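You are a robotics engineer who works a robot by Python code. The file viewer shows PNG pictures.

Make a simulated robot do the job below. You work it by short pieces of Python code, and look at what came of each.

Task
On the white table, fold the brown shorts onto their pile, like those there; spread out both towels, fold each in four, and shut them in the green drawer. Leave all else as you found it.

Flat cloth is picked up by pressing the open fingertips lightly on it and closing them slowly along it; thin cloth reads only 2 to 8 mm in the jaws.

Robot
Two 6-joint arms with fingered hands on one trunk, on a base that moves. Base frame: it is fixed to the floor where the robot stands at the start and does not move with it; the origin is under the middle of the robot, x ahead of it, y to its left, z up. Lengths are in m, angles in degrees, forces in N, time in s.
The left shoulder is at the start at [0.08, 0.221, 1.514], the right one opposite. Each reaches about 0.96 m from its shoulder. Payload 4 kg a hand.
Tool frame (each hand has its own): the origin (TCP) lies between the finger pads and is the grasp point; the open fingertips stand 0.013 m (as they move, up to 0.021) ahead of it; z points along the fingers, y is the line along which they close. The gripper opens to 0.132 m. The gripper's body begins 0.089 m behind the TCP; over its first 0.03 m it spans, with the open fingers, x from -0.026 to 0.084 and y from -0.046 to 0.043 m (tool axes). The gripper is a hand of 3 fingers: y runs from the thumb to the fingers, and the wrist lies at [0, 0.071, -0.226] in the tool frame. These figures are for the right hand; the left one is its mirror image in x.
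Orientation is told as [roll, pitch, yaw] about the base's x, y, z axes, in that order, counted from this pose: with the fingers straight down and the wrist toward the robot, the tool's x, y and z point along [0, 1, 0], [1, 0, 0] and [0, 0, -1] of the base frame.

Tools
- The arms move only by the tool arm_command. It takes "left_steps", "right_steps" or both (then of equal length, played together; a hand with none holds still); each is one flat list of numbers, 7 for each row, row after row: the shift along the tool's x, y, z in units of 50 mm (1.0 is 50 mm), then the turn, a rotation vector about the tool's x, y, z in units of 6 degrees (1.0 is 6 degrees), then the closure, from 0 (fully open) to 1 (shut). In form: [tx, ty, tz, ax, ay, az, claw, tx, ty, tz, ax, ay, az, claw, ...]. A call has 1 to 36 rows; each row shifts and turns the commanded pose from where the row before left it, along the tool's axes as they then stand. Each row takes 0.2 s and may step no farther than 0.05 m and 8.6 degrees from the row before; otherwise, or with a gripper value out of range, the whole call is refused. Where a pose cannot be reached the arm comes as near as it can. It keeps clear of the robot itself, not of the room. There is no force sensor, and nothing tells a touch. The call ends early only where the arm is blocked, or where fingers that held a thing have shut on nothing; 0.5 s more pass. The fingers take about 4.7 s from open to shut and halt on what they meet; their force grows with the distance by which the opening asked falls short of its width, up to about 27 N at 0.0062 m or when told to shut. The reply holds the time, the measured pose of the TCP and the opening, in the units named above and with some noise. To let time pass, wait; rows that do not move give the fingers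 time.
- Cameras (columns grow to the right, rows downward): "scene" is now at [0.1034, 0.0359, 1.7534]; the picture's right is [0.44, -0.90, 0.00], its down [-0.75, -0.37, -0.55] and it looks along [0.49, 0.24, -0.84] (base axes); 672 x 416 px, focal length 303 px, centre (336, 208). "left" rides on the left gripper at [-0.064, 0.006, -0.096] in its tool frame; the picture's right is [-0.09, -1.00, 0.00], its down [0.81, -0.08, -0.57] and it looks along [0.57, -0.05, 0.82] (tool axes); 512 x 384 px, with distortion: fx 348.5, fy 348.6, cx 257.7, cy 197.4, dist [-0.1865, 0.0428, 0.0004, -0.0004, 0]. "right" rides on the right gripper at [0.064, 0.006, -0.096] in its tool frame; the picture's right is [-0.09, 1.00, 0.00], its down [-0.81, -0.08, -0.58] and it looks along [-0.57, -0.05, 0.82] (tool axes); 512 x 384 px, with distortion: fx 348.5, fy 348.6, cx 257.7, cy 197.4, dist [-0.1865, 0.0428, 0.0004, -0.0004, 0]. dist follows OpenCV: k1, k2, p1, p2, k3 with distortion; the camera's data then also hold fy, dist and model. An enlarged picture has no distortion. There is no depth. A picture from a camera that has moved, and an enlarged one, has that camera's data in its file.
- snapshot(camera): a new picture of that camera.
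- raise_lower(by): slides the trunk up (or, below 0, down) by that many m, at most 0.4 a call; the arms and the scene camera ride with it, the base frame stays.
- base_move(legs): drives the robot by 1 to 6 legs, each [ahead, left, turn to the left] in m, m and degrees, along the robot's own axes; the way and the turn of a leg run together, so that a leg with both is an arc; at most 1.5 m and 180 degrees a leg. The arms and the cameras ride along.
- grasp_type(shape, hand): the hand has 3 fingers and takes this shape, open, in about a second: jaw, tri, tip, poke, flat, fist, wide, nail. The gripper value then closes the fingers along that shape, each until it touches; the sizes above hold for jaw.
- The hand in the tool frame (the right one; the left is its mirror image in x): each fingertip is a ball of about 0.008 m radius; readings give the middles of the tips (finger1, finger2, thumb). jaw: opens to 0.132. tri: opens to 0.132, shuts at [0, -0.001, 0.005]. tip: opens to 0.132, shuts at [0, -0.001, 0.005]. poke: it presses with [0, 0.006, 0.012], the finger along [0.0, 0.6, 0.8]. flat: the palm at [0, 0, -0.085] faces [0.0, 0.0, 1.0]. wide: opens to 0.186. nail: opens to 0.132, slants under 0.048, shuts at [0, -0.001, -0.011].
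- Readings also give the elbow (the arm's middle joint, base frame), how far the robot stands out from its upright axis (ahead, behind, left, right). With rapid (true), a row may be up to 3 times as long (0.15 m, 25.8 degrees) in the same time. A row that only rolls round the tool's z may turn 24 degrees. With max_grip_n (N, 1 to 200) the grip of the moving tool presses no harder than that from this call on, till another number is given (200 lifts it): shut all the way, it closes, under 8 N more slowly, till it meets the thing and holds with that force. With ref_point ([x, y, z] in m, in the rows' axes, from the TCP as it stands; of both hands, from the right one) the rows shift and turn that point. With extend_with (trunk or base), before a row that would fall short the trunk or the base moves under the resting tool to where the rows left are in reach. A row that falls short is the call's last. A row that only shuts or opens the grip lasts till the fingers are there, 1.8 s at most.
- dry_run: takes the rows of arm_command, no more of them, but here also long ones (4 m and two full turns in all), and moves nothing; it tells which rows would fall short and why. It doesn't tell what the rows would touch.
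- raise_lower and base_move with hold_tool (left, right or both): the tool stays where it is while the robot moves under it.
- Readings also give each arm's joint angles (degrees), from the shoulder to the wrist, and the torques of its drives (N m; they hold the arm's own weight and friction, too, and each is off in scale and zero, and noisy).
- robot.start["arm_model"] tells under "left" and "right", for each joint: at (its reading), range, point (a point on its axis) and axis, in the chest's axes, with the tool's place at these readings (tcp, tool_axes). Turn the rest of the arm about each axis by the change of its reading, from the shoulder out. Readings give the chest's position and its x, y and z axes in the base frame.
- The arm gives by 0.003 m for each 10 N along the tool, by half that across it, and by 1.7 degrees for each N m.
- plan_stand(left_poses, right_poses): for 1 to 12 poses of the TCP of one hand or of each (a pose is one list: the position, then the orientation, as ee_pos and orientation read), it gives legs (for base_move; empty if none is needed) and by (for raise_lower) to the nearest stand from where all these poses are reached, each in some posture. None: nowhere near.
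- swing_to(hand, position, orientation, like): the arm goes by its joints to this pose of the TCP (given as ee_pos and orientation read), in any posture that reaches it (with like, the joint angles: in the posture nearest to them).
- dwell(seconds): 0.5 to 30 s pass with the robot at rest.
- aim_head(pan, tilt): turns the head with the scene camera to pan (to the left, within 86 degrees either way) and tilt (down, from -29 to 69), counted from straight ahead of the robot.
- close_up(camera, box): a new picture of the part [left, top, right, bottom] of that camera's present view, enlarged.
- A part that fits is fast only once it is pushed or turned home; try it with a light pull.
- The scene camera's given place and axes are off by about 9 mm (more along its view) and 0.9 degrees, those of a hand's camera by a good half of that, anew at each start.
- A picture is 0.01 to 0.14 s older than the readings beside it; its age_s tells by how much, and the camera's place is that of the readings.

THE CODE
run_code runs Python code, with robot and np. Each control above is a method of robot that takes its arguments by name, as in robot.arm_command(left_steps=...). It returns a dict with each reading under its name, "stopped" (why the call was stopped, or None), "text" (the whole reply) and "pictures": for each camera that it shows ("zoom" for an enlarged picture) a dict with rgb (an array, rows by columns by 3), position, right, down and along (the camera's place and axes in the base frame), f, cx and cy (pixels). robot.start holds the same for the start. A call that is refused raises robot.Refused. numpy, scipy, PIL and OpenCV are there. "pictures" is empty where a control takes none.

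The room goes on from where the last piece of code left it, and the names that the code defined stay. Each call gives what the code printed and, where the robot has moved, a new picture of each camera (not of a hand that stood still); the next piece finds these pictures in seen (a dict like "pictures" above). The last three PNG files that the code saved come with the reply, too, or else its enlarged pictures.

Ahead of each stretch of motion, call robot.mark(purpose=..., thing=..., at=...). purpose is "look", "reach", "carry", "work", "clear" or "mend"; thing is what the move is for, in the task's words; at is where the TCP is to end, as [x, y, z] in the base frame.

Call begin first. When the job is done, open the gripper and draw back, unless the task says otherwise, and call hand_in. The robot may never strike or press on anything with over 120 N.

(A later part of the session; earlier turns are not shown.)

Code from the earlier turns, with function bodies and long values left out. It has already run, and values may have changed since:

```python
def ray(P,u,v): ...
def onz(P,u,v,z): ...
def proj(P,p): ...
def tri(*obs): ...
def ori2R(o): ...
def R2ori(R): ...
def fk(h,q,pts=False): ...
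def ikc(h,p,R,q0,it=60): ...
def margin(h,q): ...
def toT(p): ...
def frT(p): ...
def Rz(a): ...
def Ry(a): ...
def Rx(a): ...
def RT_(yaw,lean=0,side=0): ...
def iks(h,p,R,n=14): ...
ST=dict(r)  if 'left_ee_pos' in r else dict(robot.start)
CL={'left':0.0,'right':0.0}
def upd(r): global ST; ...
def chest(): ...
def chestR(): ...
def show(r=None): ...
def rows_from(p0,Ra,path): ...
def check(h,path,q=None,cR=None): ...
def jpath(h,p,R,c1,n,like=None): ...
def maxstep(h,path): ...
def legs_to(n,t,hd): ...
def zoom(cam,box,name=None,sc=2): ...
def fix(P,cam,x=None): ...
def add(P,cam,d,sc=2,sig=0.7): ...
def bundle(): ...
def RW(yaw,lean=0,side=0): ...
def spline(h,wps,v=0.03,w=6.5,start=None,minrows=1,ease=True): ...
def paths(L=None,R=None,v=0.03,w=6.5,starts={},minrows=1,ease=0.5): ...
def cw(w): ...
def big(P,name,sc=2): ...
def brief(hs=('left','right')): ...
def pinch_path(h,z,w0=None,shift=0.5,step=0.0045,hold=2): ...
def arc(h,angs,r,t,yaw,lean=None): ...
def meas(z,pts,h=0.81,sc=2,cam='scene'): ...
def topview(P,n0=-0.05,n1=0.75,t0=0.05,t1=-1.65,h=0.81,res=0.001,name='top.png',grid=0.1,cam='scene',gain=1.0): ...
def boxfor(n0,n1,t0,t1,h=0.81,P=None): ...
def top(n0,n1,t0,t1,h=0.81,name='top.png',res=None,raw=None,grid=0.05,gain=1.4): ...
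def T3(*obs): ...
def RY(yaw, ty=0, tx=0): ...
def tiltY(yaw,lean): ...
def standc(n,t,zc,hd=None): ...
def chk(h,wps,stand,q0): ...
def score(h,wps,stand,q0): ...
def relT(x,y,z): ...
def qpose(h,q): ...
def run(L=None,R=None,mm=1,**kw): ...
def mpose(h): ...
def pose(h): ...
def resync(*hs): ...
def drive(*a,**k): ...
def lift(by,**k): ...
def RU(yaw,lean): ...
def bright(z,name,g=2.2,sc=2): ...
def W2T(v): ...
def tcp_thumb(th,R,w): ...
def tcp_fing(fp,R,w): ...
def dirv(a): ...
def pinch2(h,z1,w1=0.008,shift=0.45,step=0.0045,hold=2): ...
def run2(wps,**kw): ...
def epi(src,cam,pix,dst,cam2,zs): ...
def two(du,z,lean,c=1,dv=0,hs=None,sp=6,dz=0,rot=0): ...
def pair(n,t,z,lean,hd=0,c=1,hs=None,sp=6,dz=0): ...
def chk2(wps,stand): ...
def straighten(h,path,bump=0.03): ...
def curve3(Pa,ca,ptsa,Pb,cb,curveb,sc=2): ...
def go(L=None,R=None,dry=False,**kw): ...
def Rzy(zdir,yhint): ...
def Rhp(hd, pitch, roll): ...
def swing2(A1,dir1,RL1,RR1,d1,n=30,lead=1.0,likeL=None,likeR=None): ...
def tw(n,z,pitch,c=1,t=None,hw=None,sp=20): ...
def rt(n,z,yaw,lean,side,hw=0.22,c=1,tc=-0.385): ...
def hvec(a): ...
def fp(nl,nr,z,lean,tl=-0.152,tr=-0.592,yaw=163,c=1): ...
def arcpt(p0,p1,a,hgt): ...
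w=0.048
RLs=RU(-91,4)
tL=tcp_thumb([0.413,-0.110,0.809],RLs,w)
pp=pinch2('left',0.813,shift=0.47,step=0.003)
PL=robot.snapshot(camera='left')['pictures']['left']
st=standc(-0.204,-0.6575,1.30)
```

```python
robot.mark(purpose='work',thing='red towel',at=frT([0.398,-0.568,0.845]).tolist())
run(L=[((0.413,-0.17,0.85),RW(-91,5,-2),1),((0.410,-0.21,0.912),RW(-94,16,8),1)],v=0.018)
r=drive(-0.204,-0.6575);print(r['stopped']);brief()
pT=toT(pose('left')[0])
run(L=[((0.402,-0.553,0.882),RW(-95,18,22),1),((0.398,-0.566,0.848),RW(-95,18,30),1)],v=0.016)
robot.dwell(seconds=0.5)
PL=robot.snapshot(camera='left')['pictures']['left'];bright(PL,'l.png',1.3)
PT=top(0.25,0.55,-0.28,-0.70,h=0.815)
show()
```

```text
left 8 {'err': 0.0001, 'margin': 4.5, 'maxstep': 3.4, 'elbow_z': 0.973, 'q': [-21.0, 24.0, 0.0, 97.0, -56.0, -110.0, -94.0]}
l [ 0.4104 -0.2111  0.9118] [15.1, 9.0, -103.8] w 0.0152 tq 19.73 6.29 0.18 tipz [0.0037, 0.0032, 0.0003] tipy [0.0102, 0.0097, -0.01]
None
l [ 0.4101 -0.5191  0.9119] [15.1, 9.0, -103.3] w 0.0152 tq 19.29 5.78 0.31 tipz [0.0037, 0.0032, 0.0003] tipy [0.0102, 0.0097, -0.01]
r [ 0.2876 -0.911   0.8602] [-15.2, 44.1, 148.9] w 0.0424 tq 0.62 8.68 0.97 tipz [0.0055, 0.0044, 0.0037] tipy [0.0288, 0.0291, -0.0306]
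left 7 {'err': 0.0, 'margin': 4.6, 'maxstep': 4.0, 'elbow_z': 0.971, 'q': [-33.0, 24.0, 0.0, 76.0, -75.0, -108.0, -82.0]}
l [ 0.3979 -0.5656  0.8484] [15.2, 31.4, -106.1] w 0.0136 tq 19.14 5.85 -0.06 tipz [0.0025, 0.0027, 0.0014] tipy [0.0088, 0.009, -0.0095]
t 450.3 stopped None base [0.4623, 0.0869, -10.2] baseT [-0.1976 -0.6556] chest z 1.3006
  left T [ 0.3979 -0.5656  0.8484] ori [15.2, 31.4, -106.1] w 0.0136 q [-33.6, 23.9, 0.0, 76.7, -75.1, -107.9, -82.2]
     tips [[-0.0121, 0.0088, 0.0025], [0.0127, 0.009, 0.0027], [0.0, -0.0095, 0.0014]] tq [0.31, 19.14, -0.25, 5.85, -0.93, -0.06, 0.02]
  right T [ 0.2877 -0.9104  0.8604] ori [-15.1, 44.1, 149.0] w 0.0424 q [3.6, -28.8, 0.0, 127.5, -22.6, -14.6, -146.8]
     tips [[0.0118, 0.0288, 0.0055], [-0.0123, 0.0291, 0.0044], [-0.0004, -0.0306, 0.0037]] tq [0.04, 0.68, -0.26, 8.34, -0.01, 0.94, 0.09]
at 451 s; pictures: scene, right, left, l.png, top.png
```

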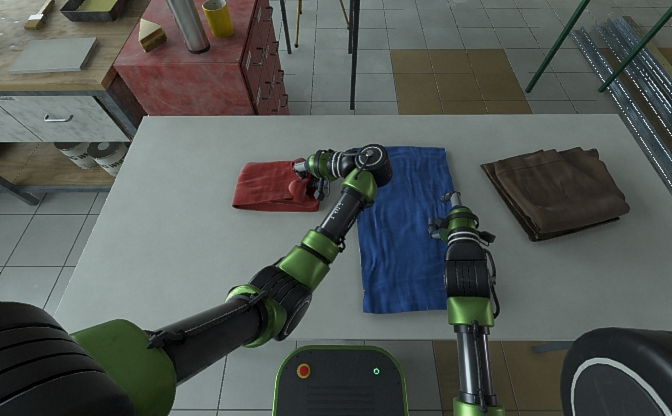

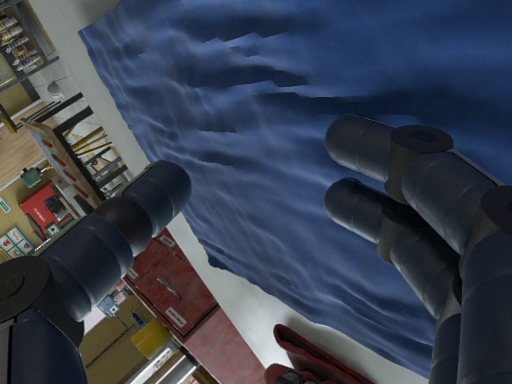

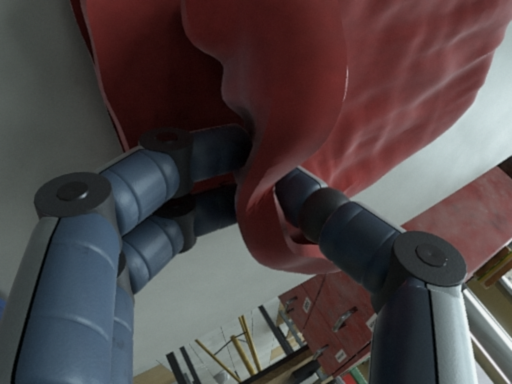

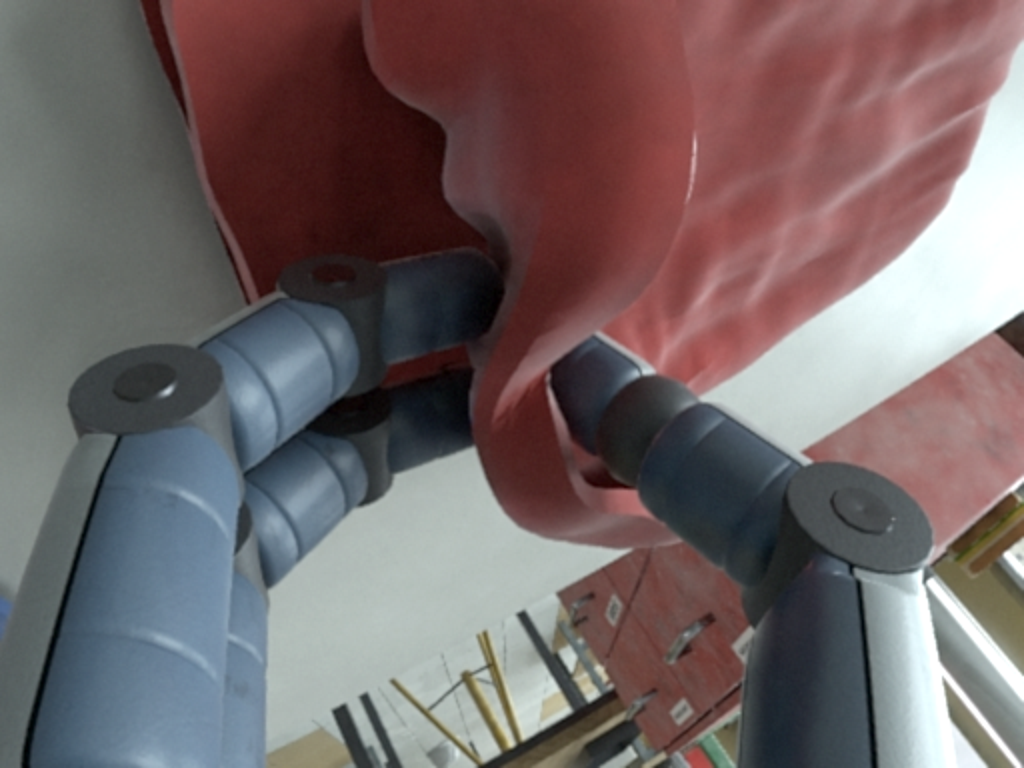

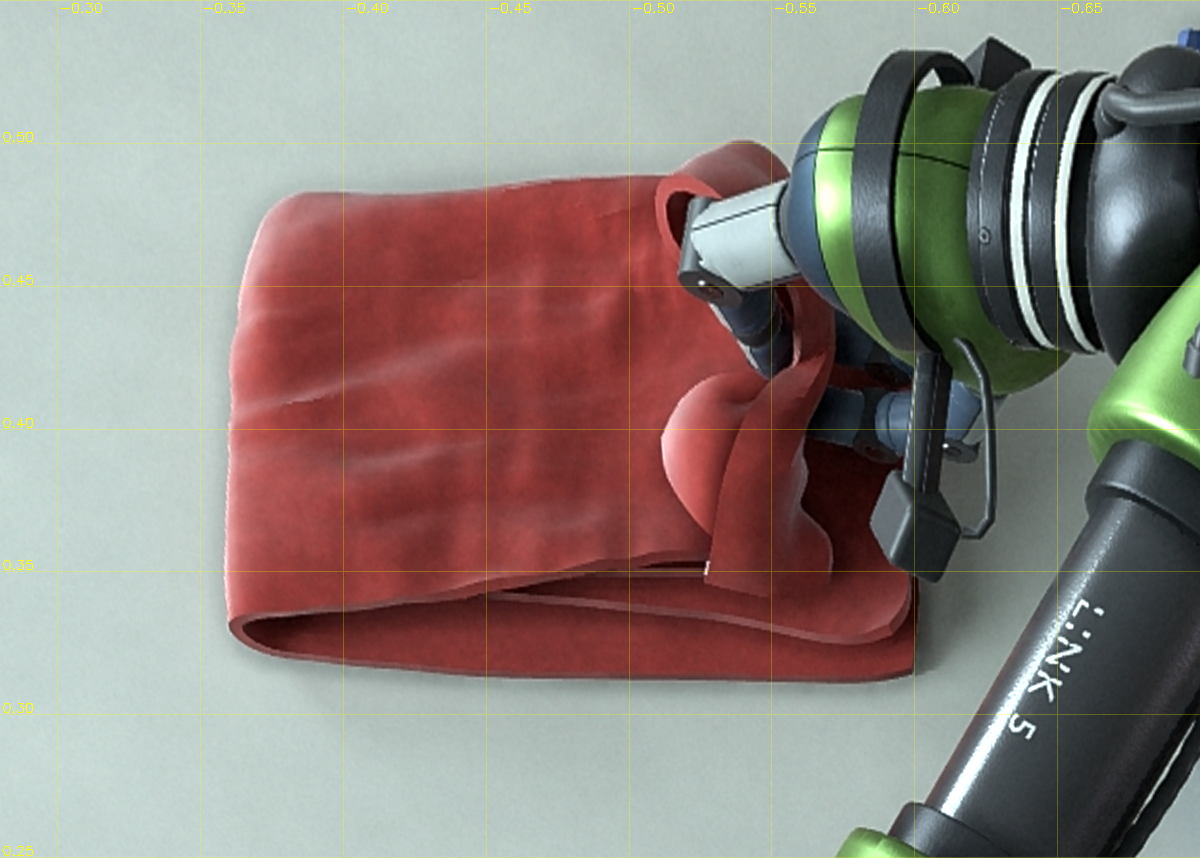

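```python
RLe=RW(-95,17,31)
robot.mark(purpose='clear',thing='red towel',at=frT([0.40,-0.655,0.85]).tolist())
run(L=[((0.395,-0.571,0.840),RLe,1)],v=0.008)
run(L=[((0.395,-0.574,0.842),RLe,cw(0.03)),((0.395,-0.585,0.844),RLe,cw(0.04)),((0.396,-0.62,0.843),RW(-97,19,29),cw(0.042)),((0.40,-0.655,0.85),RW(-100,21,25),cw(0.044))],v=0.007)
robot.dwell(seconds=0.8)
PL=robot.snapshot(camera='left')['pictures']['left'];bright(PL,'l.png',1.3)
PT=top(0.25,0.55,-0.28,-0.70,h=0.82)
```

```text
left 2 {'err': 0.0002, 'margin': 6.4, 'maxstep': 2.1, 'elbow_z': 0.976, 'q': [-34.0, 25.0, 0.0, 73.0, -75.0, -109.0, -81.0]}
l [ 0.3952 -0.5702  0.8398] [14.2, 32.3, -106.0] w 0.0136 tq 20.1 6.22 -0.09 tipz [0.0025, 0.0027, 0.0014] tipy [0.0088, 0.009, -0.0095]
left 22 {'err': 0.0001, 'margin': 5.3, 'maxstep': 0.9, 'elbow_z': 0.977, 'q': [-40.0, 30.0, 0.0, 69.0, -71.0, -108.0, -77.0]}
l [ 0.3994 -0.6545  0.8499] [16.1, 28.4, -111.0] w 0.0422 tq 21.18 6.54 0.07 tipz [0.0044, 0.0048, 0.0035] tipy [0.0293, 0.0305, -0.0311]
at 458 s; pictures: scene, left, l.png, top.png
```

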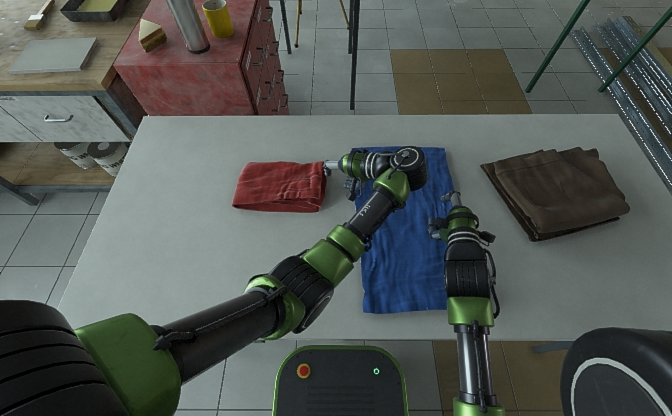

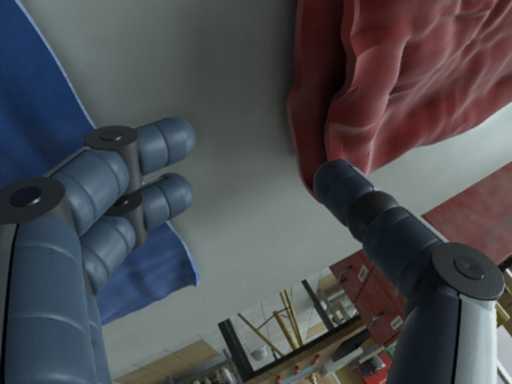

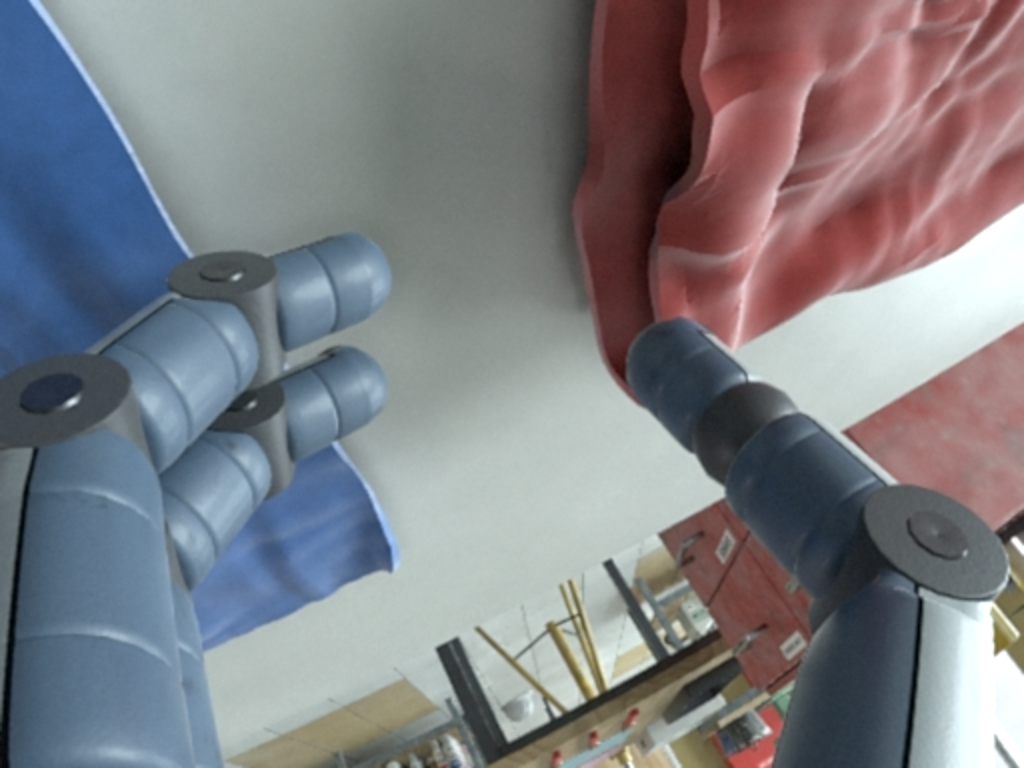

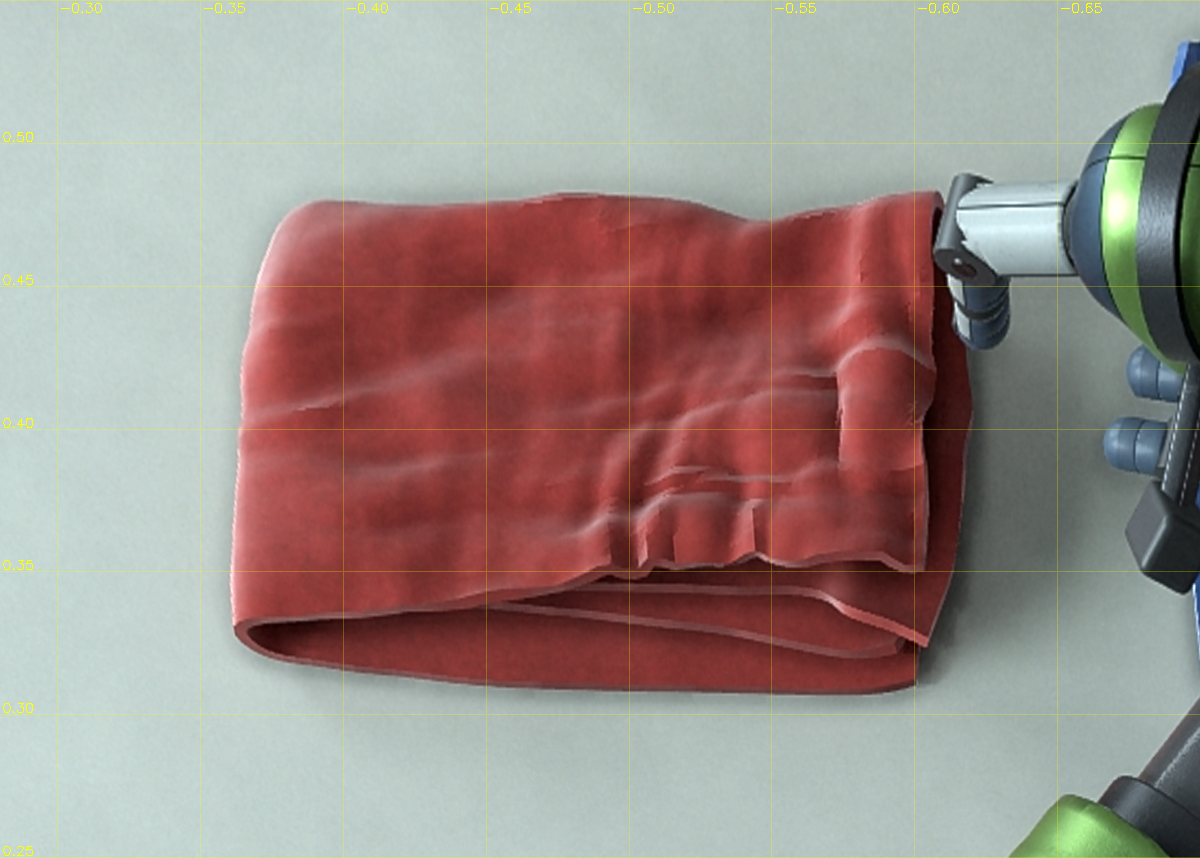

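```python
RLa=RU(-162,1.5);RRa=RU(162,1.5);w=0.044
robot.mark(purpose='reach',thing='blue towel',at=frT([0.51,-0.958,0.85]).tolist())
run2([(((0.455,-0.69,0.868),RW(-132,12,12),cw(w)),((0.41,-0.935,0.875),RW(163,22,0),cw(w))),
      (((0.51,-0.716,0.848),RLa,cw(w)),((0.51,-0.958,0.848),RRa,cw(w)))],v=0.025,w=6.5)
PL=robot.snapshot(camera='left')['pictures']['left'];bright(PL,'l.png',1.3)
PR=robot.snapshot(camera='right')['pictures']['right'];bright(PR,'r.png',1.6)
PT=top(0.0,0.62,-0.6,-1.15,h=0.807)
```

```text
left 13 {'err': 0.0, 'margin': 8.6, 'maxstep': 5.1, 'elbow_z': 0.996, 'q': [-27.0, 46.0, 0.0, 51.0, -28.0, -70.0, -132.0]}
right 13 {'err': 0.0001, 'margin': 4.7, 'maxstep': 7.6, 'elbow_z': 0.924, 'q': [6.0, 33.0, 0.0, 75.0, -8.0, -70.0, -167.0]}
l [ 0.5097 -0.7161  0.848 ] [0.0, -1.5, -172.5] w 0.0422 tq 26.34 7.25 0.18 tipz [0.0044, 0.0048, 0.0035] tipy [0.0293, 0.0305, -0.0311]
r [ 0.5103 -0.9585  0.8483] [0.1, -1.3, 151.6] w 0.0424 tq 20.44 7.49 0.48 tipz [0.0055, 0.0044, 0.0037] tipy [0.0288, 0.0291, -0.0306]
at 461 s; pictures: scene, right, left, l.png, r.png, top.png
```

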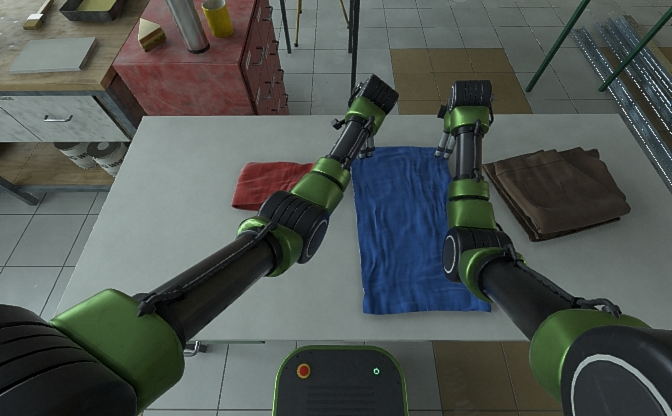

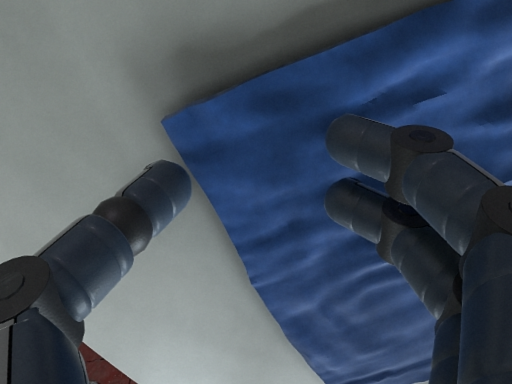

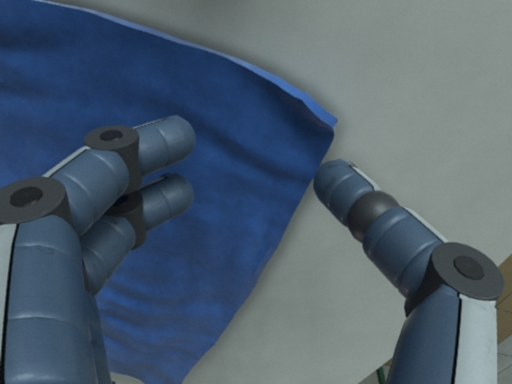

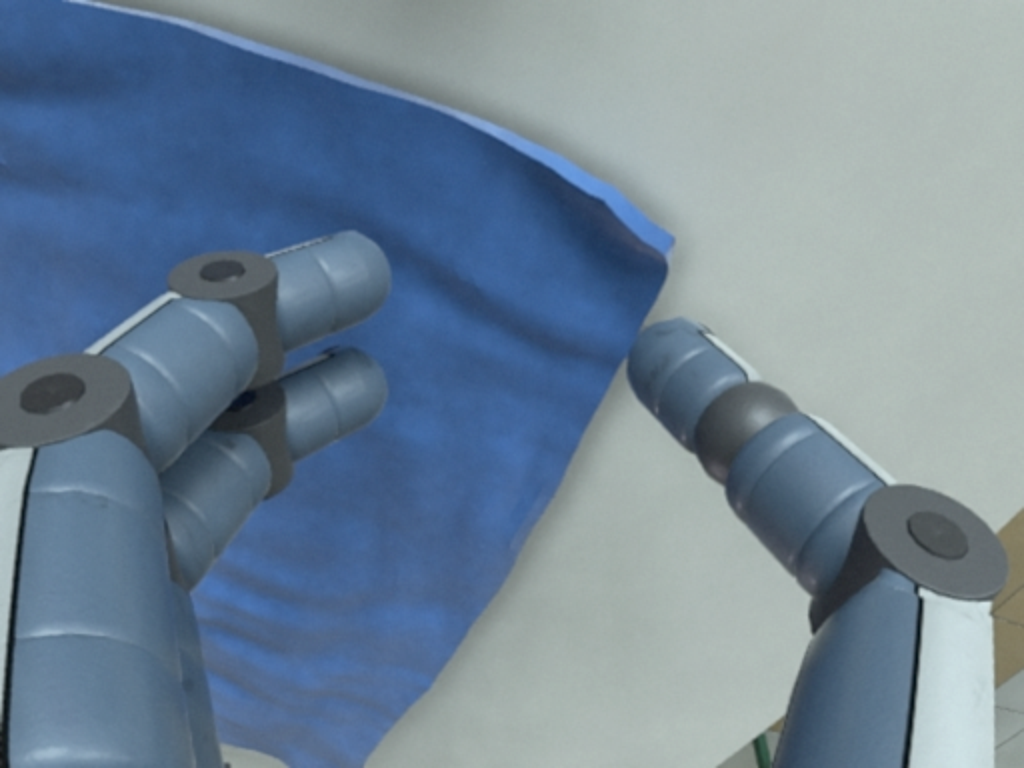

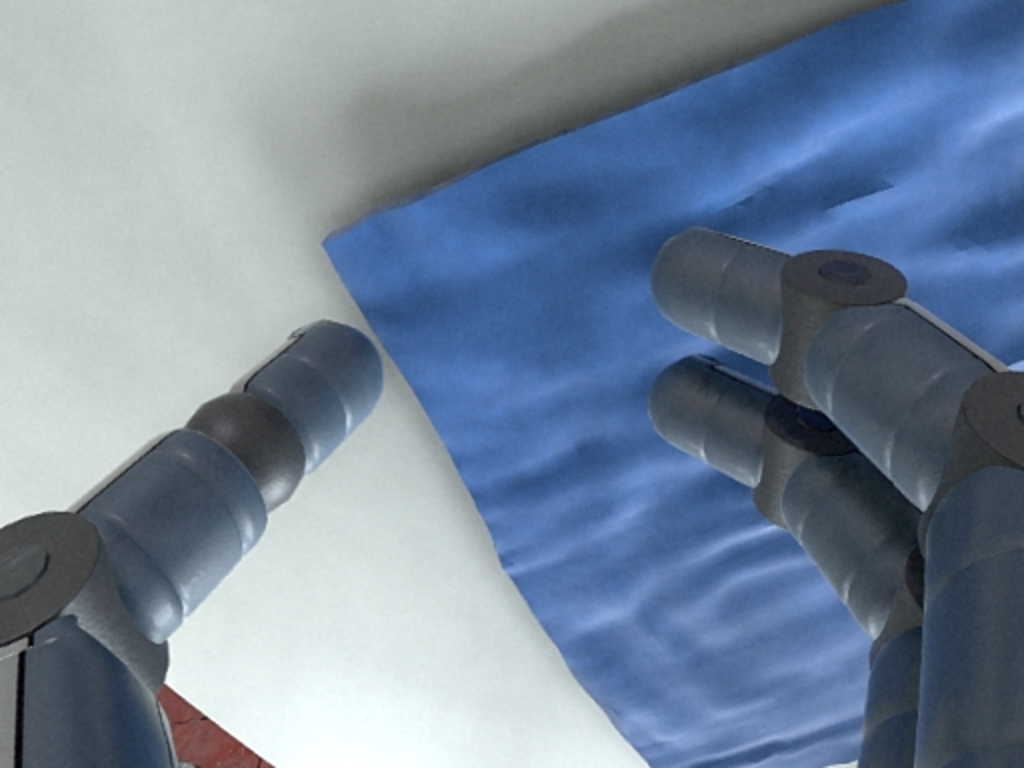

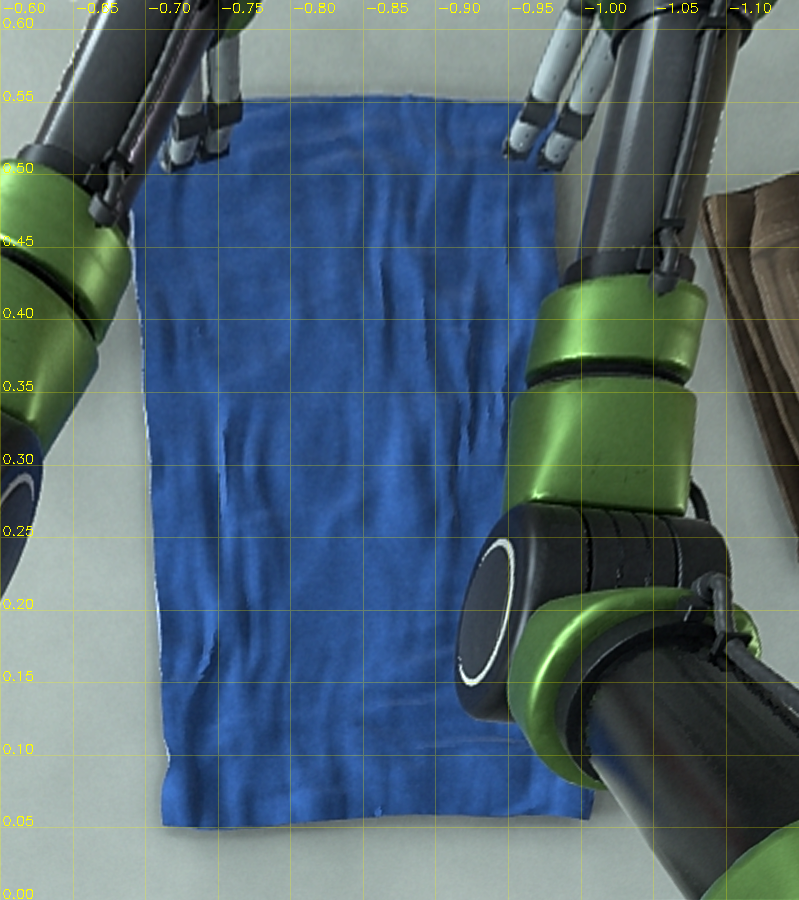

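```python
a=meas(PL,[(674,240),(627,360),(500,135)],h=0.807,cam='left')
b=meas(PR,[(324,242),(420,400),(550,140)],h=0.807,cam='right')
def bp(n,z,lean,yl=-162,yr=155,tl=-0.722,tr=-0.955,c=1):
    return (np.array([n,tl,z]),RW(yl,lean,0),c),(np.array([n,tr,z]),RW(yr,lean,0),c)
chk2([bp(0.51,0.815,-1),bp(0.49,0.87,6),bp(0.445,0.93,20)],standc(-0.198,-0.656,1.30))
for nb in (-0.46,-0.50):
  for yr in (150,160):
    chk2([bp(0.445+nb+0.198,0.93,20,yr=yr),bp(0.12,0.885,38,-166,yr),bp(0.095,0.836,46,-167,yr),bp(0.01,0.86,46,-167,yr)],standc(nb,-0.656,1.30))
```

```text
(674, 240) [ 0.539  -0.6961  0.807 ]
(627, 360) [ 0.5445 -0.7281  0.807 ]
(500, 135) [ 0.4951 -0.6908  0.807 ]
(324, 242) [ 0.5444 -0.9791  0.807 ]
(420, 400) [ 0.5446 -0.9355  0.807 ]
(550, 140) [ 0.4941 -0.9796  0.807 ]
L ok43 ok41 ok39 [ -36.   27.   92.  -42.  -76. -130.] | R ok13 ok12 ok12 [   6.   14.  112.  -11.  -69. -160.]
L ok39 ok45 ok51 ok39 [-60.  -4. 108. -80. -70. -97.] | R ok18 ok25 ok31 ok18 [  13.  -30.  129.  -21.  -18. -138.]
L ok39 ok45 ok51 ok39 [-60.  -4. 108. -80. -70. -97.] | R ok6 ok10 ok12 XX0 [  16.  -30.  129.   14.  -14. -172.]
L ok39 ok51 ok56 ok42 [-54.  -1. 105. -78. -65. -98.] | R ok18 ok29 ok36 ok22 [  11.  -24.  125.  -24.  -21. -135.]
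L ok39 ok51 ok56 ok42 [-54.  -1. 105. -78. -65. -98.] | R ok6 ok11 ok17 ok4 [  14.  -24.  125.    3.  -16. -168.]
at 461 s; pictures: none, as the robot has not moved
```

```python
w=0.042;RLa=RU(-163,1.5);RRa=RU(156,1.5)
tL=tcp_thumb([0.536,-0.711,0.811],RLa,w);tL[2]=0.8145
tR=tcp_thumb([0.539,-0.967,0.811],RRa,w);tR[2]=0.8145
print(tL,tR)
robot.mark(purpose='reach',thing='blue towel',at=frT(tR).tolist())
cl,cr=CL['left'],CL['right']
run2([((tL+[0,0,0.012],RLa,cl),(tR+[0,0,0.012],RRa,cr)),((tL,RLa,cl),(tR,RRa,cr))],v=0.008)
PL=robot.snapshot(camera='left')['pictures']['left'];bright(PL,'l.png',1.3)
PR=robot.snapshot(camera='right')['pictures']['right'];bright(PR,'r.png',1.6)
```

```text
[ 0.5079 -0.7196  0.8145] [ 0.5122 -0.955   0.8145]
left 6 {'err': 0.0001, 'margin': 40.4, 'maxstep': 1.6, 'elbow_z': 1.066, 'q': [-28.0, 46.0, 0.0, 47.0, -29.0, -66.0, -130.0]}
right 6 {'err': 0.0002, 'margin': 6.0, 'maxstep': 2.5, 'elbow_z': 1.003, 'q': [5.0, 32.0, 0.0, 71.0, -13.0, -67.0, -159.0]}
l [ 0.508  -0.7196  0.8167] [-0.1, -1.5, -173.3] w 0.0432 tq 24.12 4.9 0.2 tipz [0.0053, 0.0048, 0.0042] tipy [0.031, 0.0305, -0.0308]
r [ 0.5127 -0.9548  0.8175] [0.0, -1.4, 145.7] w 0.0428 tq 16.69 5.79 0.28 tipz [0.0061, 0.0044, 0.0037] tipy [0.0305, 0.0291, -0.0294]
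at 463 s; pictures: scene, right, left, l.png, r.png
```

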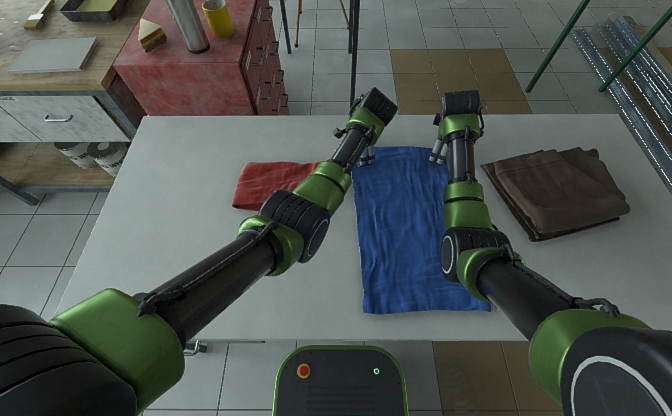

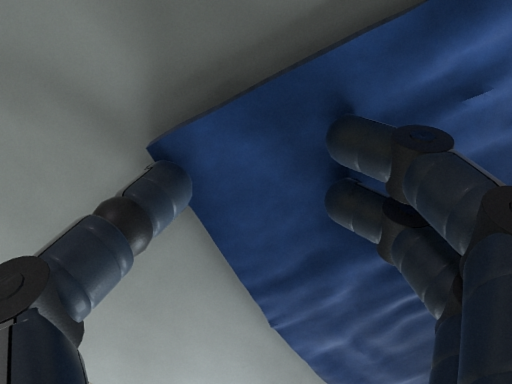

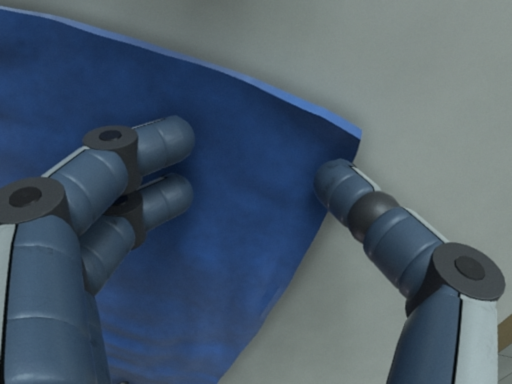

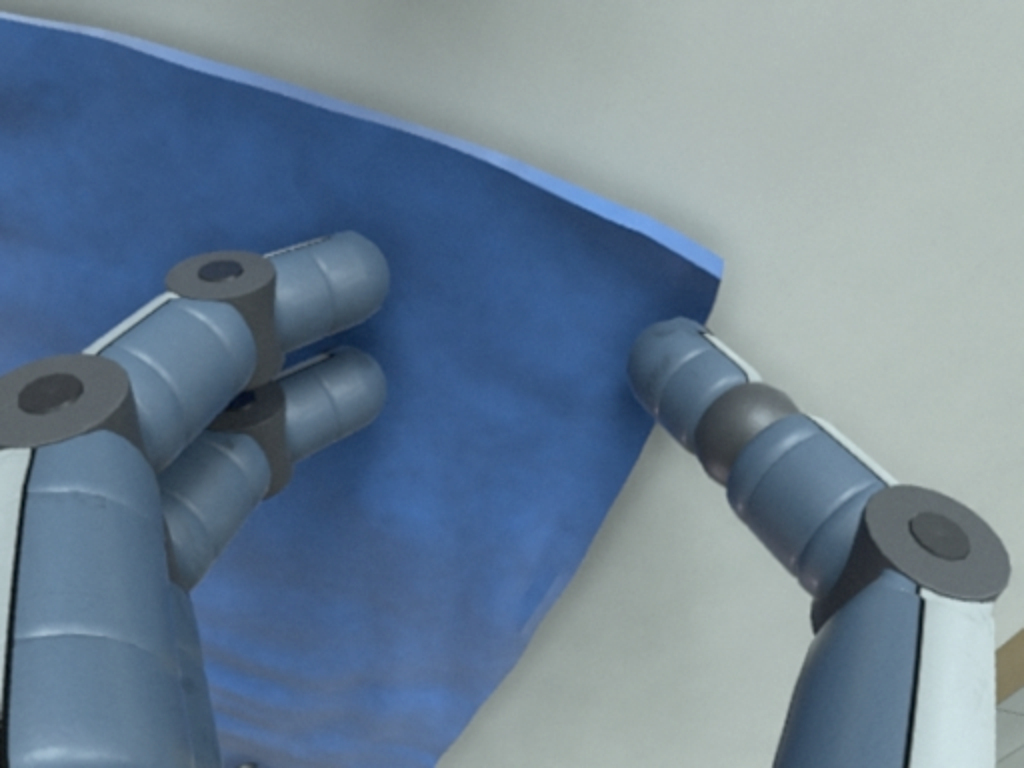

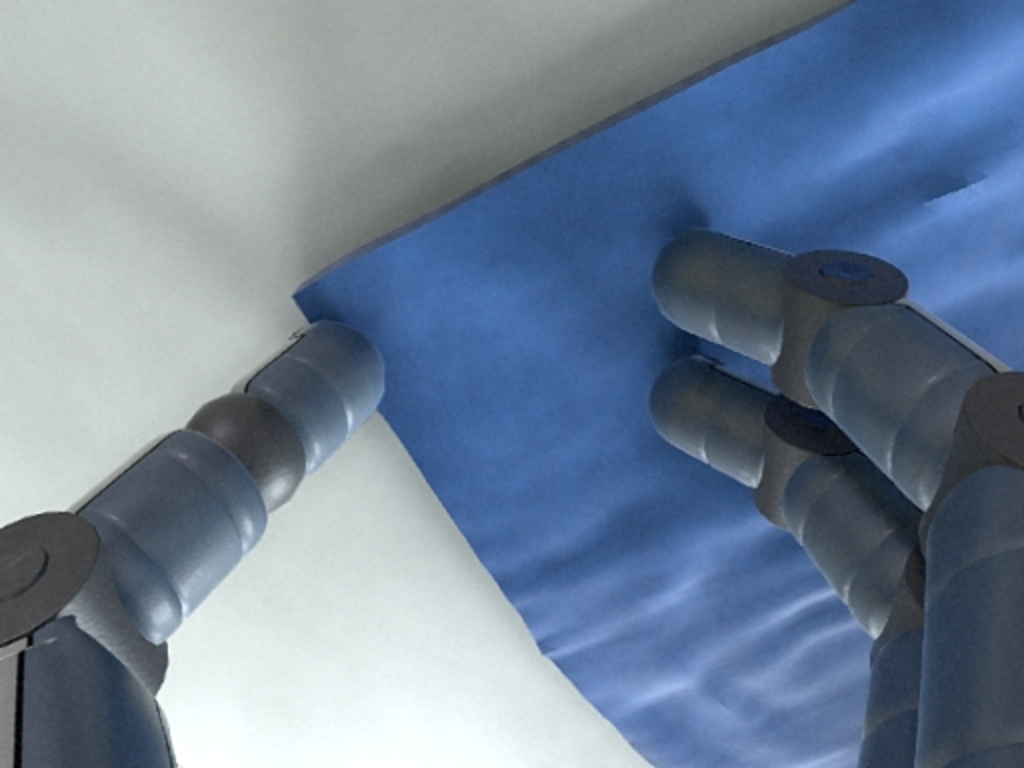

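```python
pl_=pinch2('left',0.8135,shift=0.5,step=0.003);pr_=pinch2('right',0.8137,shift=0.5,step=0.003)
n=max(len(pl_),len(pr_));pl_+= [pl_[-1]]*(n-len(pl_));pr_+=[pr_[-1]]*(n-len(pr_))
robot.mark(purpose='reach',thing='blue towel',at=pr_[-1][0].tolist())
go(pl_,pr_);brief()
PL=robot.snapshot(camera='left')['pictures']['left'];bright(PL,'l.png',1.3)
PR=robot.snapshot(camera='right')['pictures']['right'];bright(PR,'r.png',1.6)
PT=top(0.0,0.62,-0.6,-1.15,h=0.807)
```

```text
l [ 0.4901 -0.7246  0.8147] [-0.1, -1.6, -173.3] w 0.0124 tq 23.37 5.19 -0.05 tipz [0.003, 0.0029, -0.0008] tipy [0.0085, 0.0095, -0.0079]
r [ 0.4959 -0.9475  0.8152] [-0.1, -1.5, 145.7] w 0.0084 tq 17.22 6.04 0.2 tipz [0.0027, 0.0022, 0.0001] tipy [0.0068, 0.0079, -0.0057]
at 467 s; pictures: scene, right, left, l.png, r.png, top.png
```

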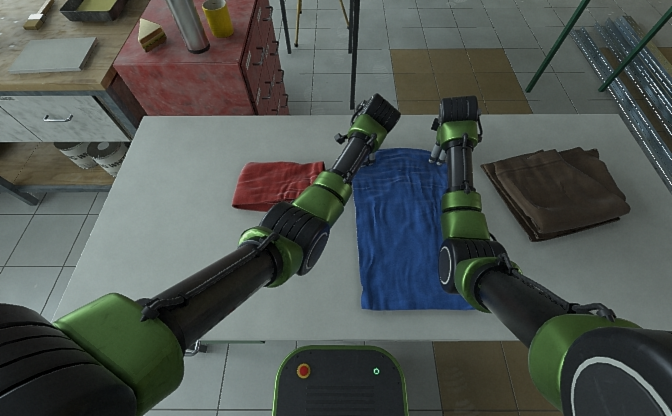

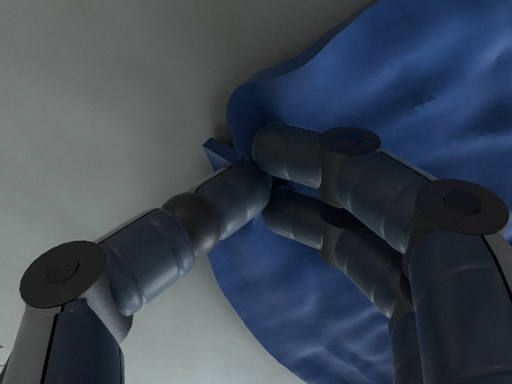

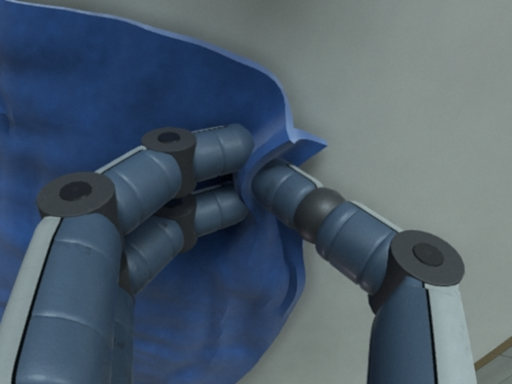

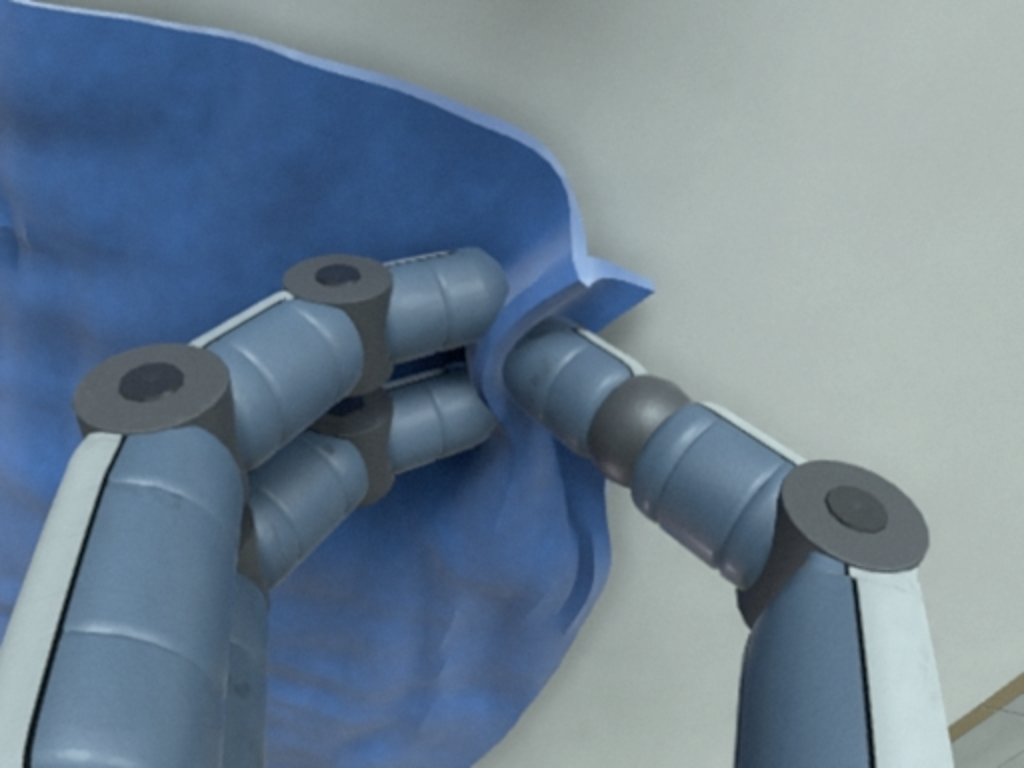

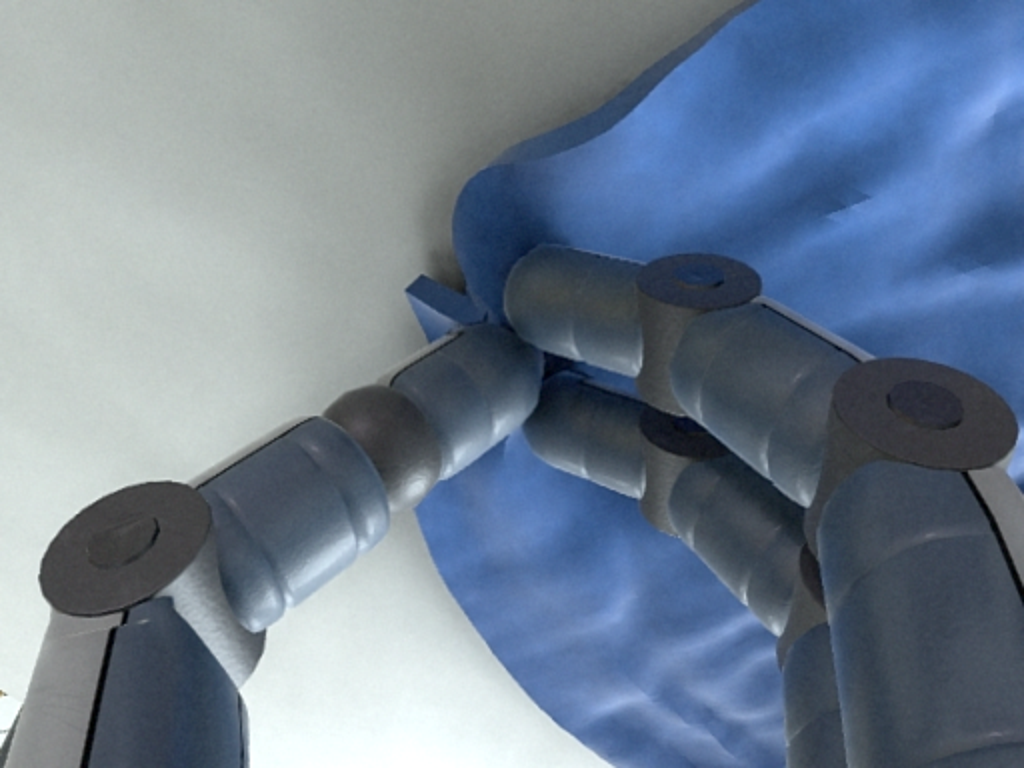

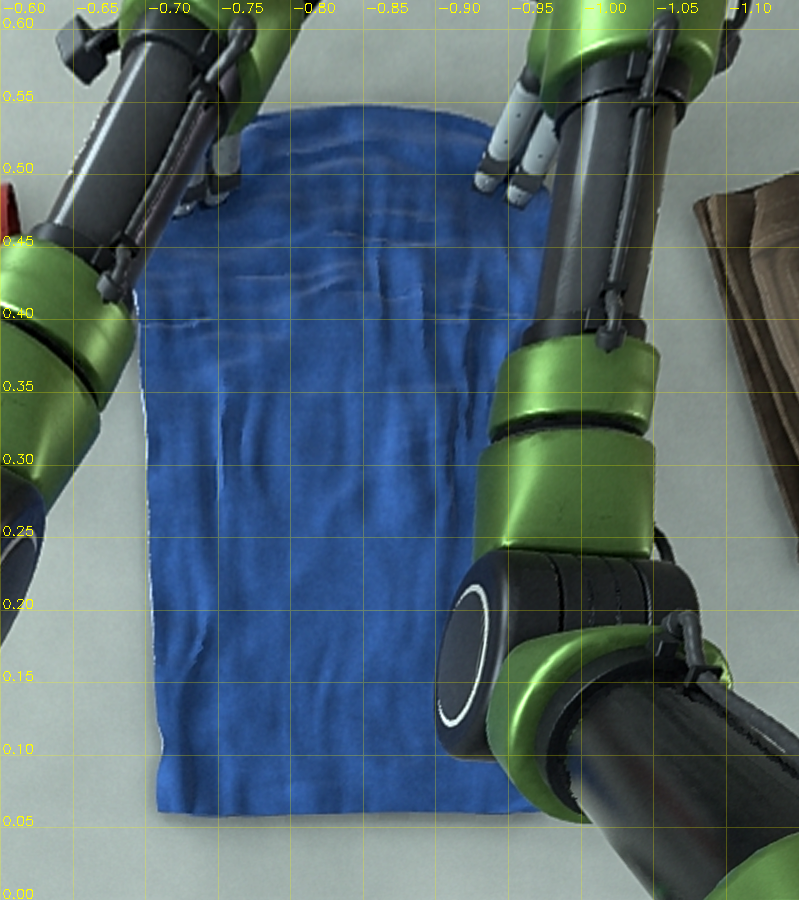

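```python
def bq(n,z,lean,tl,tr,yl=-164,yr=153,c=1):
    return (np.array([n,tl,z]),RW(yl,lean,0),c),(np.array([n,tr,z]),RW(yr,lean,0),c)
robot.mark(purpose='work',thing='blue towel',at=frT([0.112,-0.968,0.836]).tolist())
run2([bq(0.483,0.852,5,-0.724,-0.949),bq(0.44,0.915,22,-0.728,-0.956)],v=0.018)
r=drive(-0.46,-0.662);print(r['stopped']);brief()
run2([bq(0.135,0.885,38,-0.736,-0.965,-166),bq(0.112,0.837,46,-0.738,-0.968,-167)],v=0.016)
robot.dwell(seconds=0.5)
PL=robot.snapshot(camera='left')['pictures']['left'];bright(PL,'l.png',1.3)
PR=robot.snapshot(camera='right')['pictures']['right'];bright(PR,'r.png',1.6)
PT=top(0.0,0.40,-0.62,-1.12,h=0.81)
show()
```

```text
left 9 {'err': 0.0002, 'margin': 40.1, 'maxstep': 5.8, 'elbow_z': 0.976, 'q': [-37.0, 25.0, 0.0, 92.0, -43.0, -72.0, -129.0]}
right 9 {'err': 0.0001, 'margin': 13.6, 'maxstep': 5.4, 'elbow_z': 0.941, 'q': [6.0, 12.0, 0.0, 112.0, -14.0, -65.0, -156.0]}
l [ 0.4384 -0.7273  0.9153] [6.4, 21.0, -173.4] w 0.0106 tq 19.77 6.58 0.48 tipz [0.0028, 0.0028, 0.0012] tipy [0.0085, 0.0085, -0.0081]
r [ 0.4384 -0.9554  0.9155] [-10.1, 19.5, 141.0] w 0.0076 tq 14.45 7.59 0.72 tipz [0.0034, 0.0022, 0.0001] tipy [0.0059, 0.0079, -0.0057]
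None
l [ 0.1761 -0.7357  0.9151] [6.4, 21.1, -173.6] w 0.0106 tq 20.44 6.98 0.43 tipz [0.0028, 0.0028, 0.0012] tipy [0.0085, 0.0085, -0.0081]
r [ 0.1754 -0.9635  0.9157] [-10.1, 19.5, 140.8] w 0.0076 tq 13.78 7.91 0.72 tipz [0.0034, 0.0022, 0.0001] tipy [0.0059, 0.0079, -0.0057]
left 9 {'err': 0.0, 'margin': 44.3, 'maxstep': 5.8, 'elbow_z': 0.931, 'q': [-47.0, 6.0, 0.0, 93.0, -79.0, -57.0, -94.0]}
right 9 {'err': 0.0, 'margin': 16.8, 'maxstep': 7.9, 'elbow_z': 0.923, 'q': [9.0, -13.0, 0.0, 113.0, -26.0, -19.0, -135.0]}
l [ 0.1117 -0.7378  0.837 ] [13.2, 44.7, -172.1] w 0.0092 tq 13.03 6.94 0.19 tipz [0.0028, 0.0021, 0.0012] tipy [0.0069, 0.007, -0.0081]
r [ 0.1114 -0.9679  0.8371] [-25.2, 39.8, 133.2] w 0.0072 tq 5.47 7.88 1.0 tipz [0.0034, 0.0022, 0.0007] tipy [0.0059, 0.0079, -0.0042]
t 475.0 stopped None base [0.1985, 0.1227, -10.7] baseT [-0.4635 -0.6683] chest z 1.3006
  left T [ 0.1117 -0.7378  0.837 ] ori [13.2, 44.7, -172.1] w 0.0092 q [-47.2, 5.4, 0.0, 93.1, -78.9, -56.8, -93.8]
     tips [[-0.0119, 0.0069, 0.0028], [0.0122, 0.007, 0.0021], [0.0002, -0.0081, 0.0012]] tq [1.04, 13.03, 0.5, 6.94, -1.03, 0.19, 0.04]
  right T [ 0.1114 -0.9679  0.8371] ori [-25.2, 39.8, 133.2] w 0.0072 q [9.2, -13.7, 0.0, 113.7, -25.5, -18.7, -135.5]
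     tips [[0.0121, 0.0059, 0.0034], [-0.0126, 0.0079, 0.0022], [0.0001, -0.0042, 0.0007]] tq [-0.69, 5.47, 0.11, 7.88, -0.12, 1.0, 0.15]
at 476 s; pictures: scene, right, left, l.png, r.png, top.png
```

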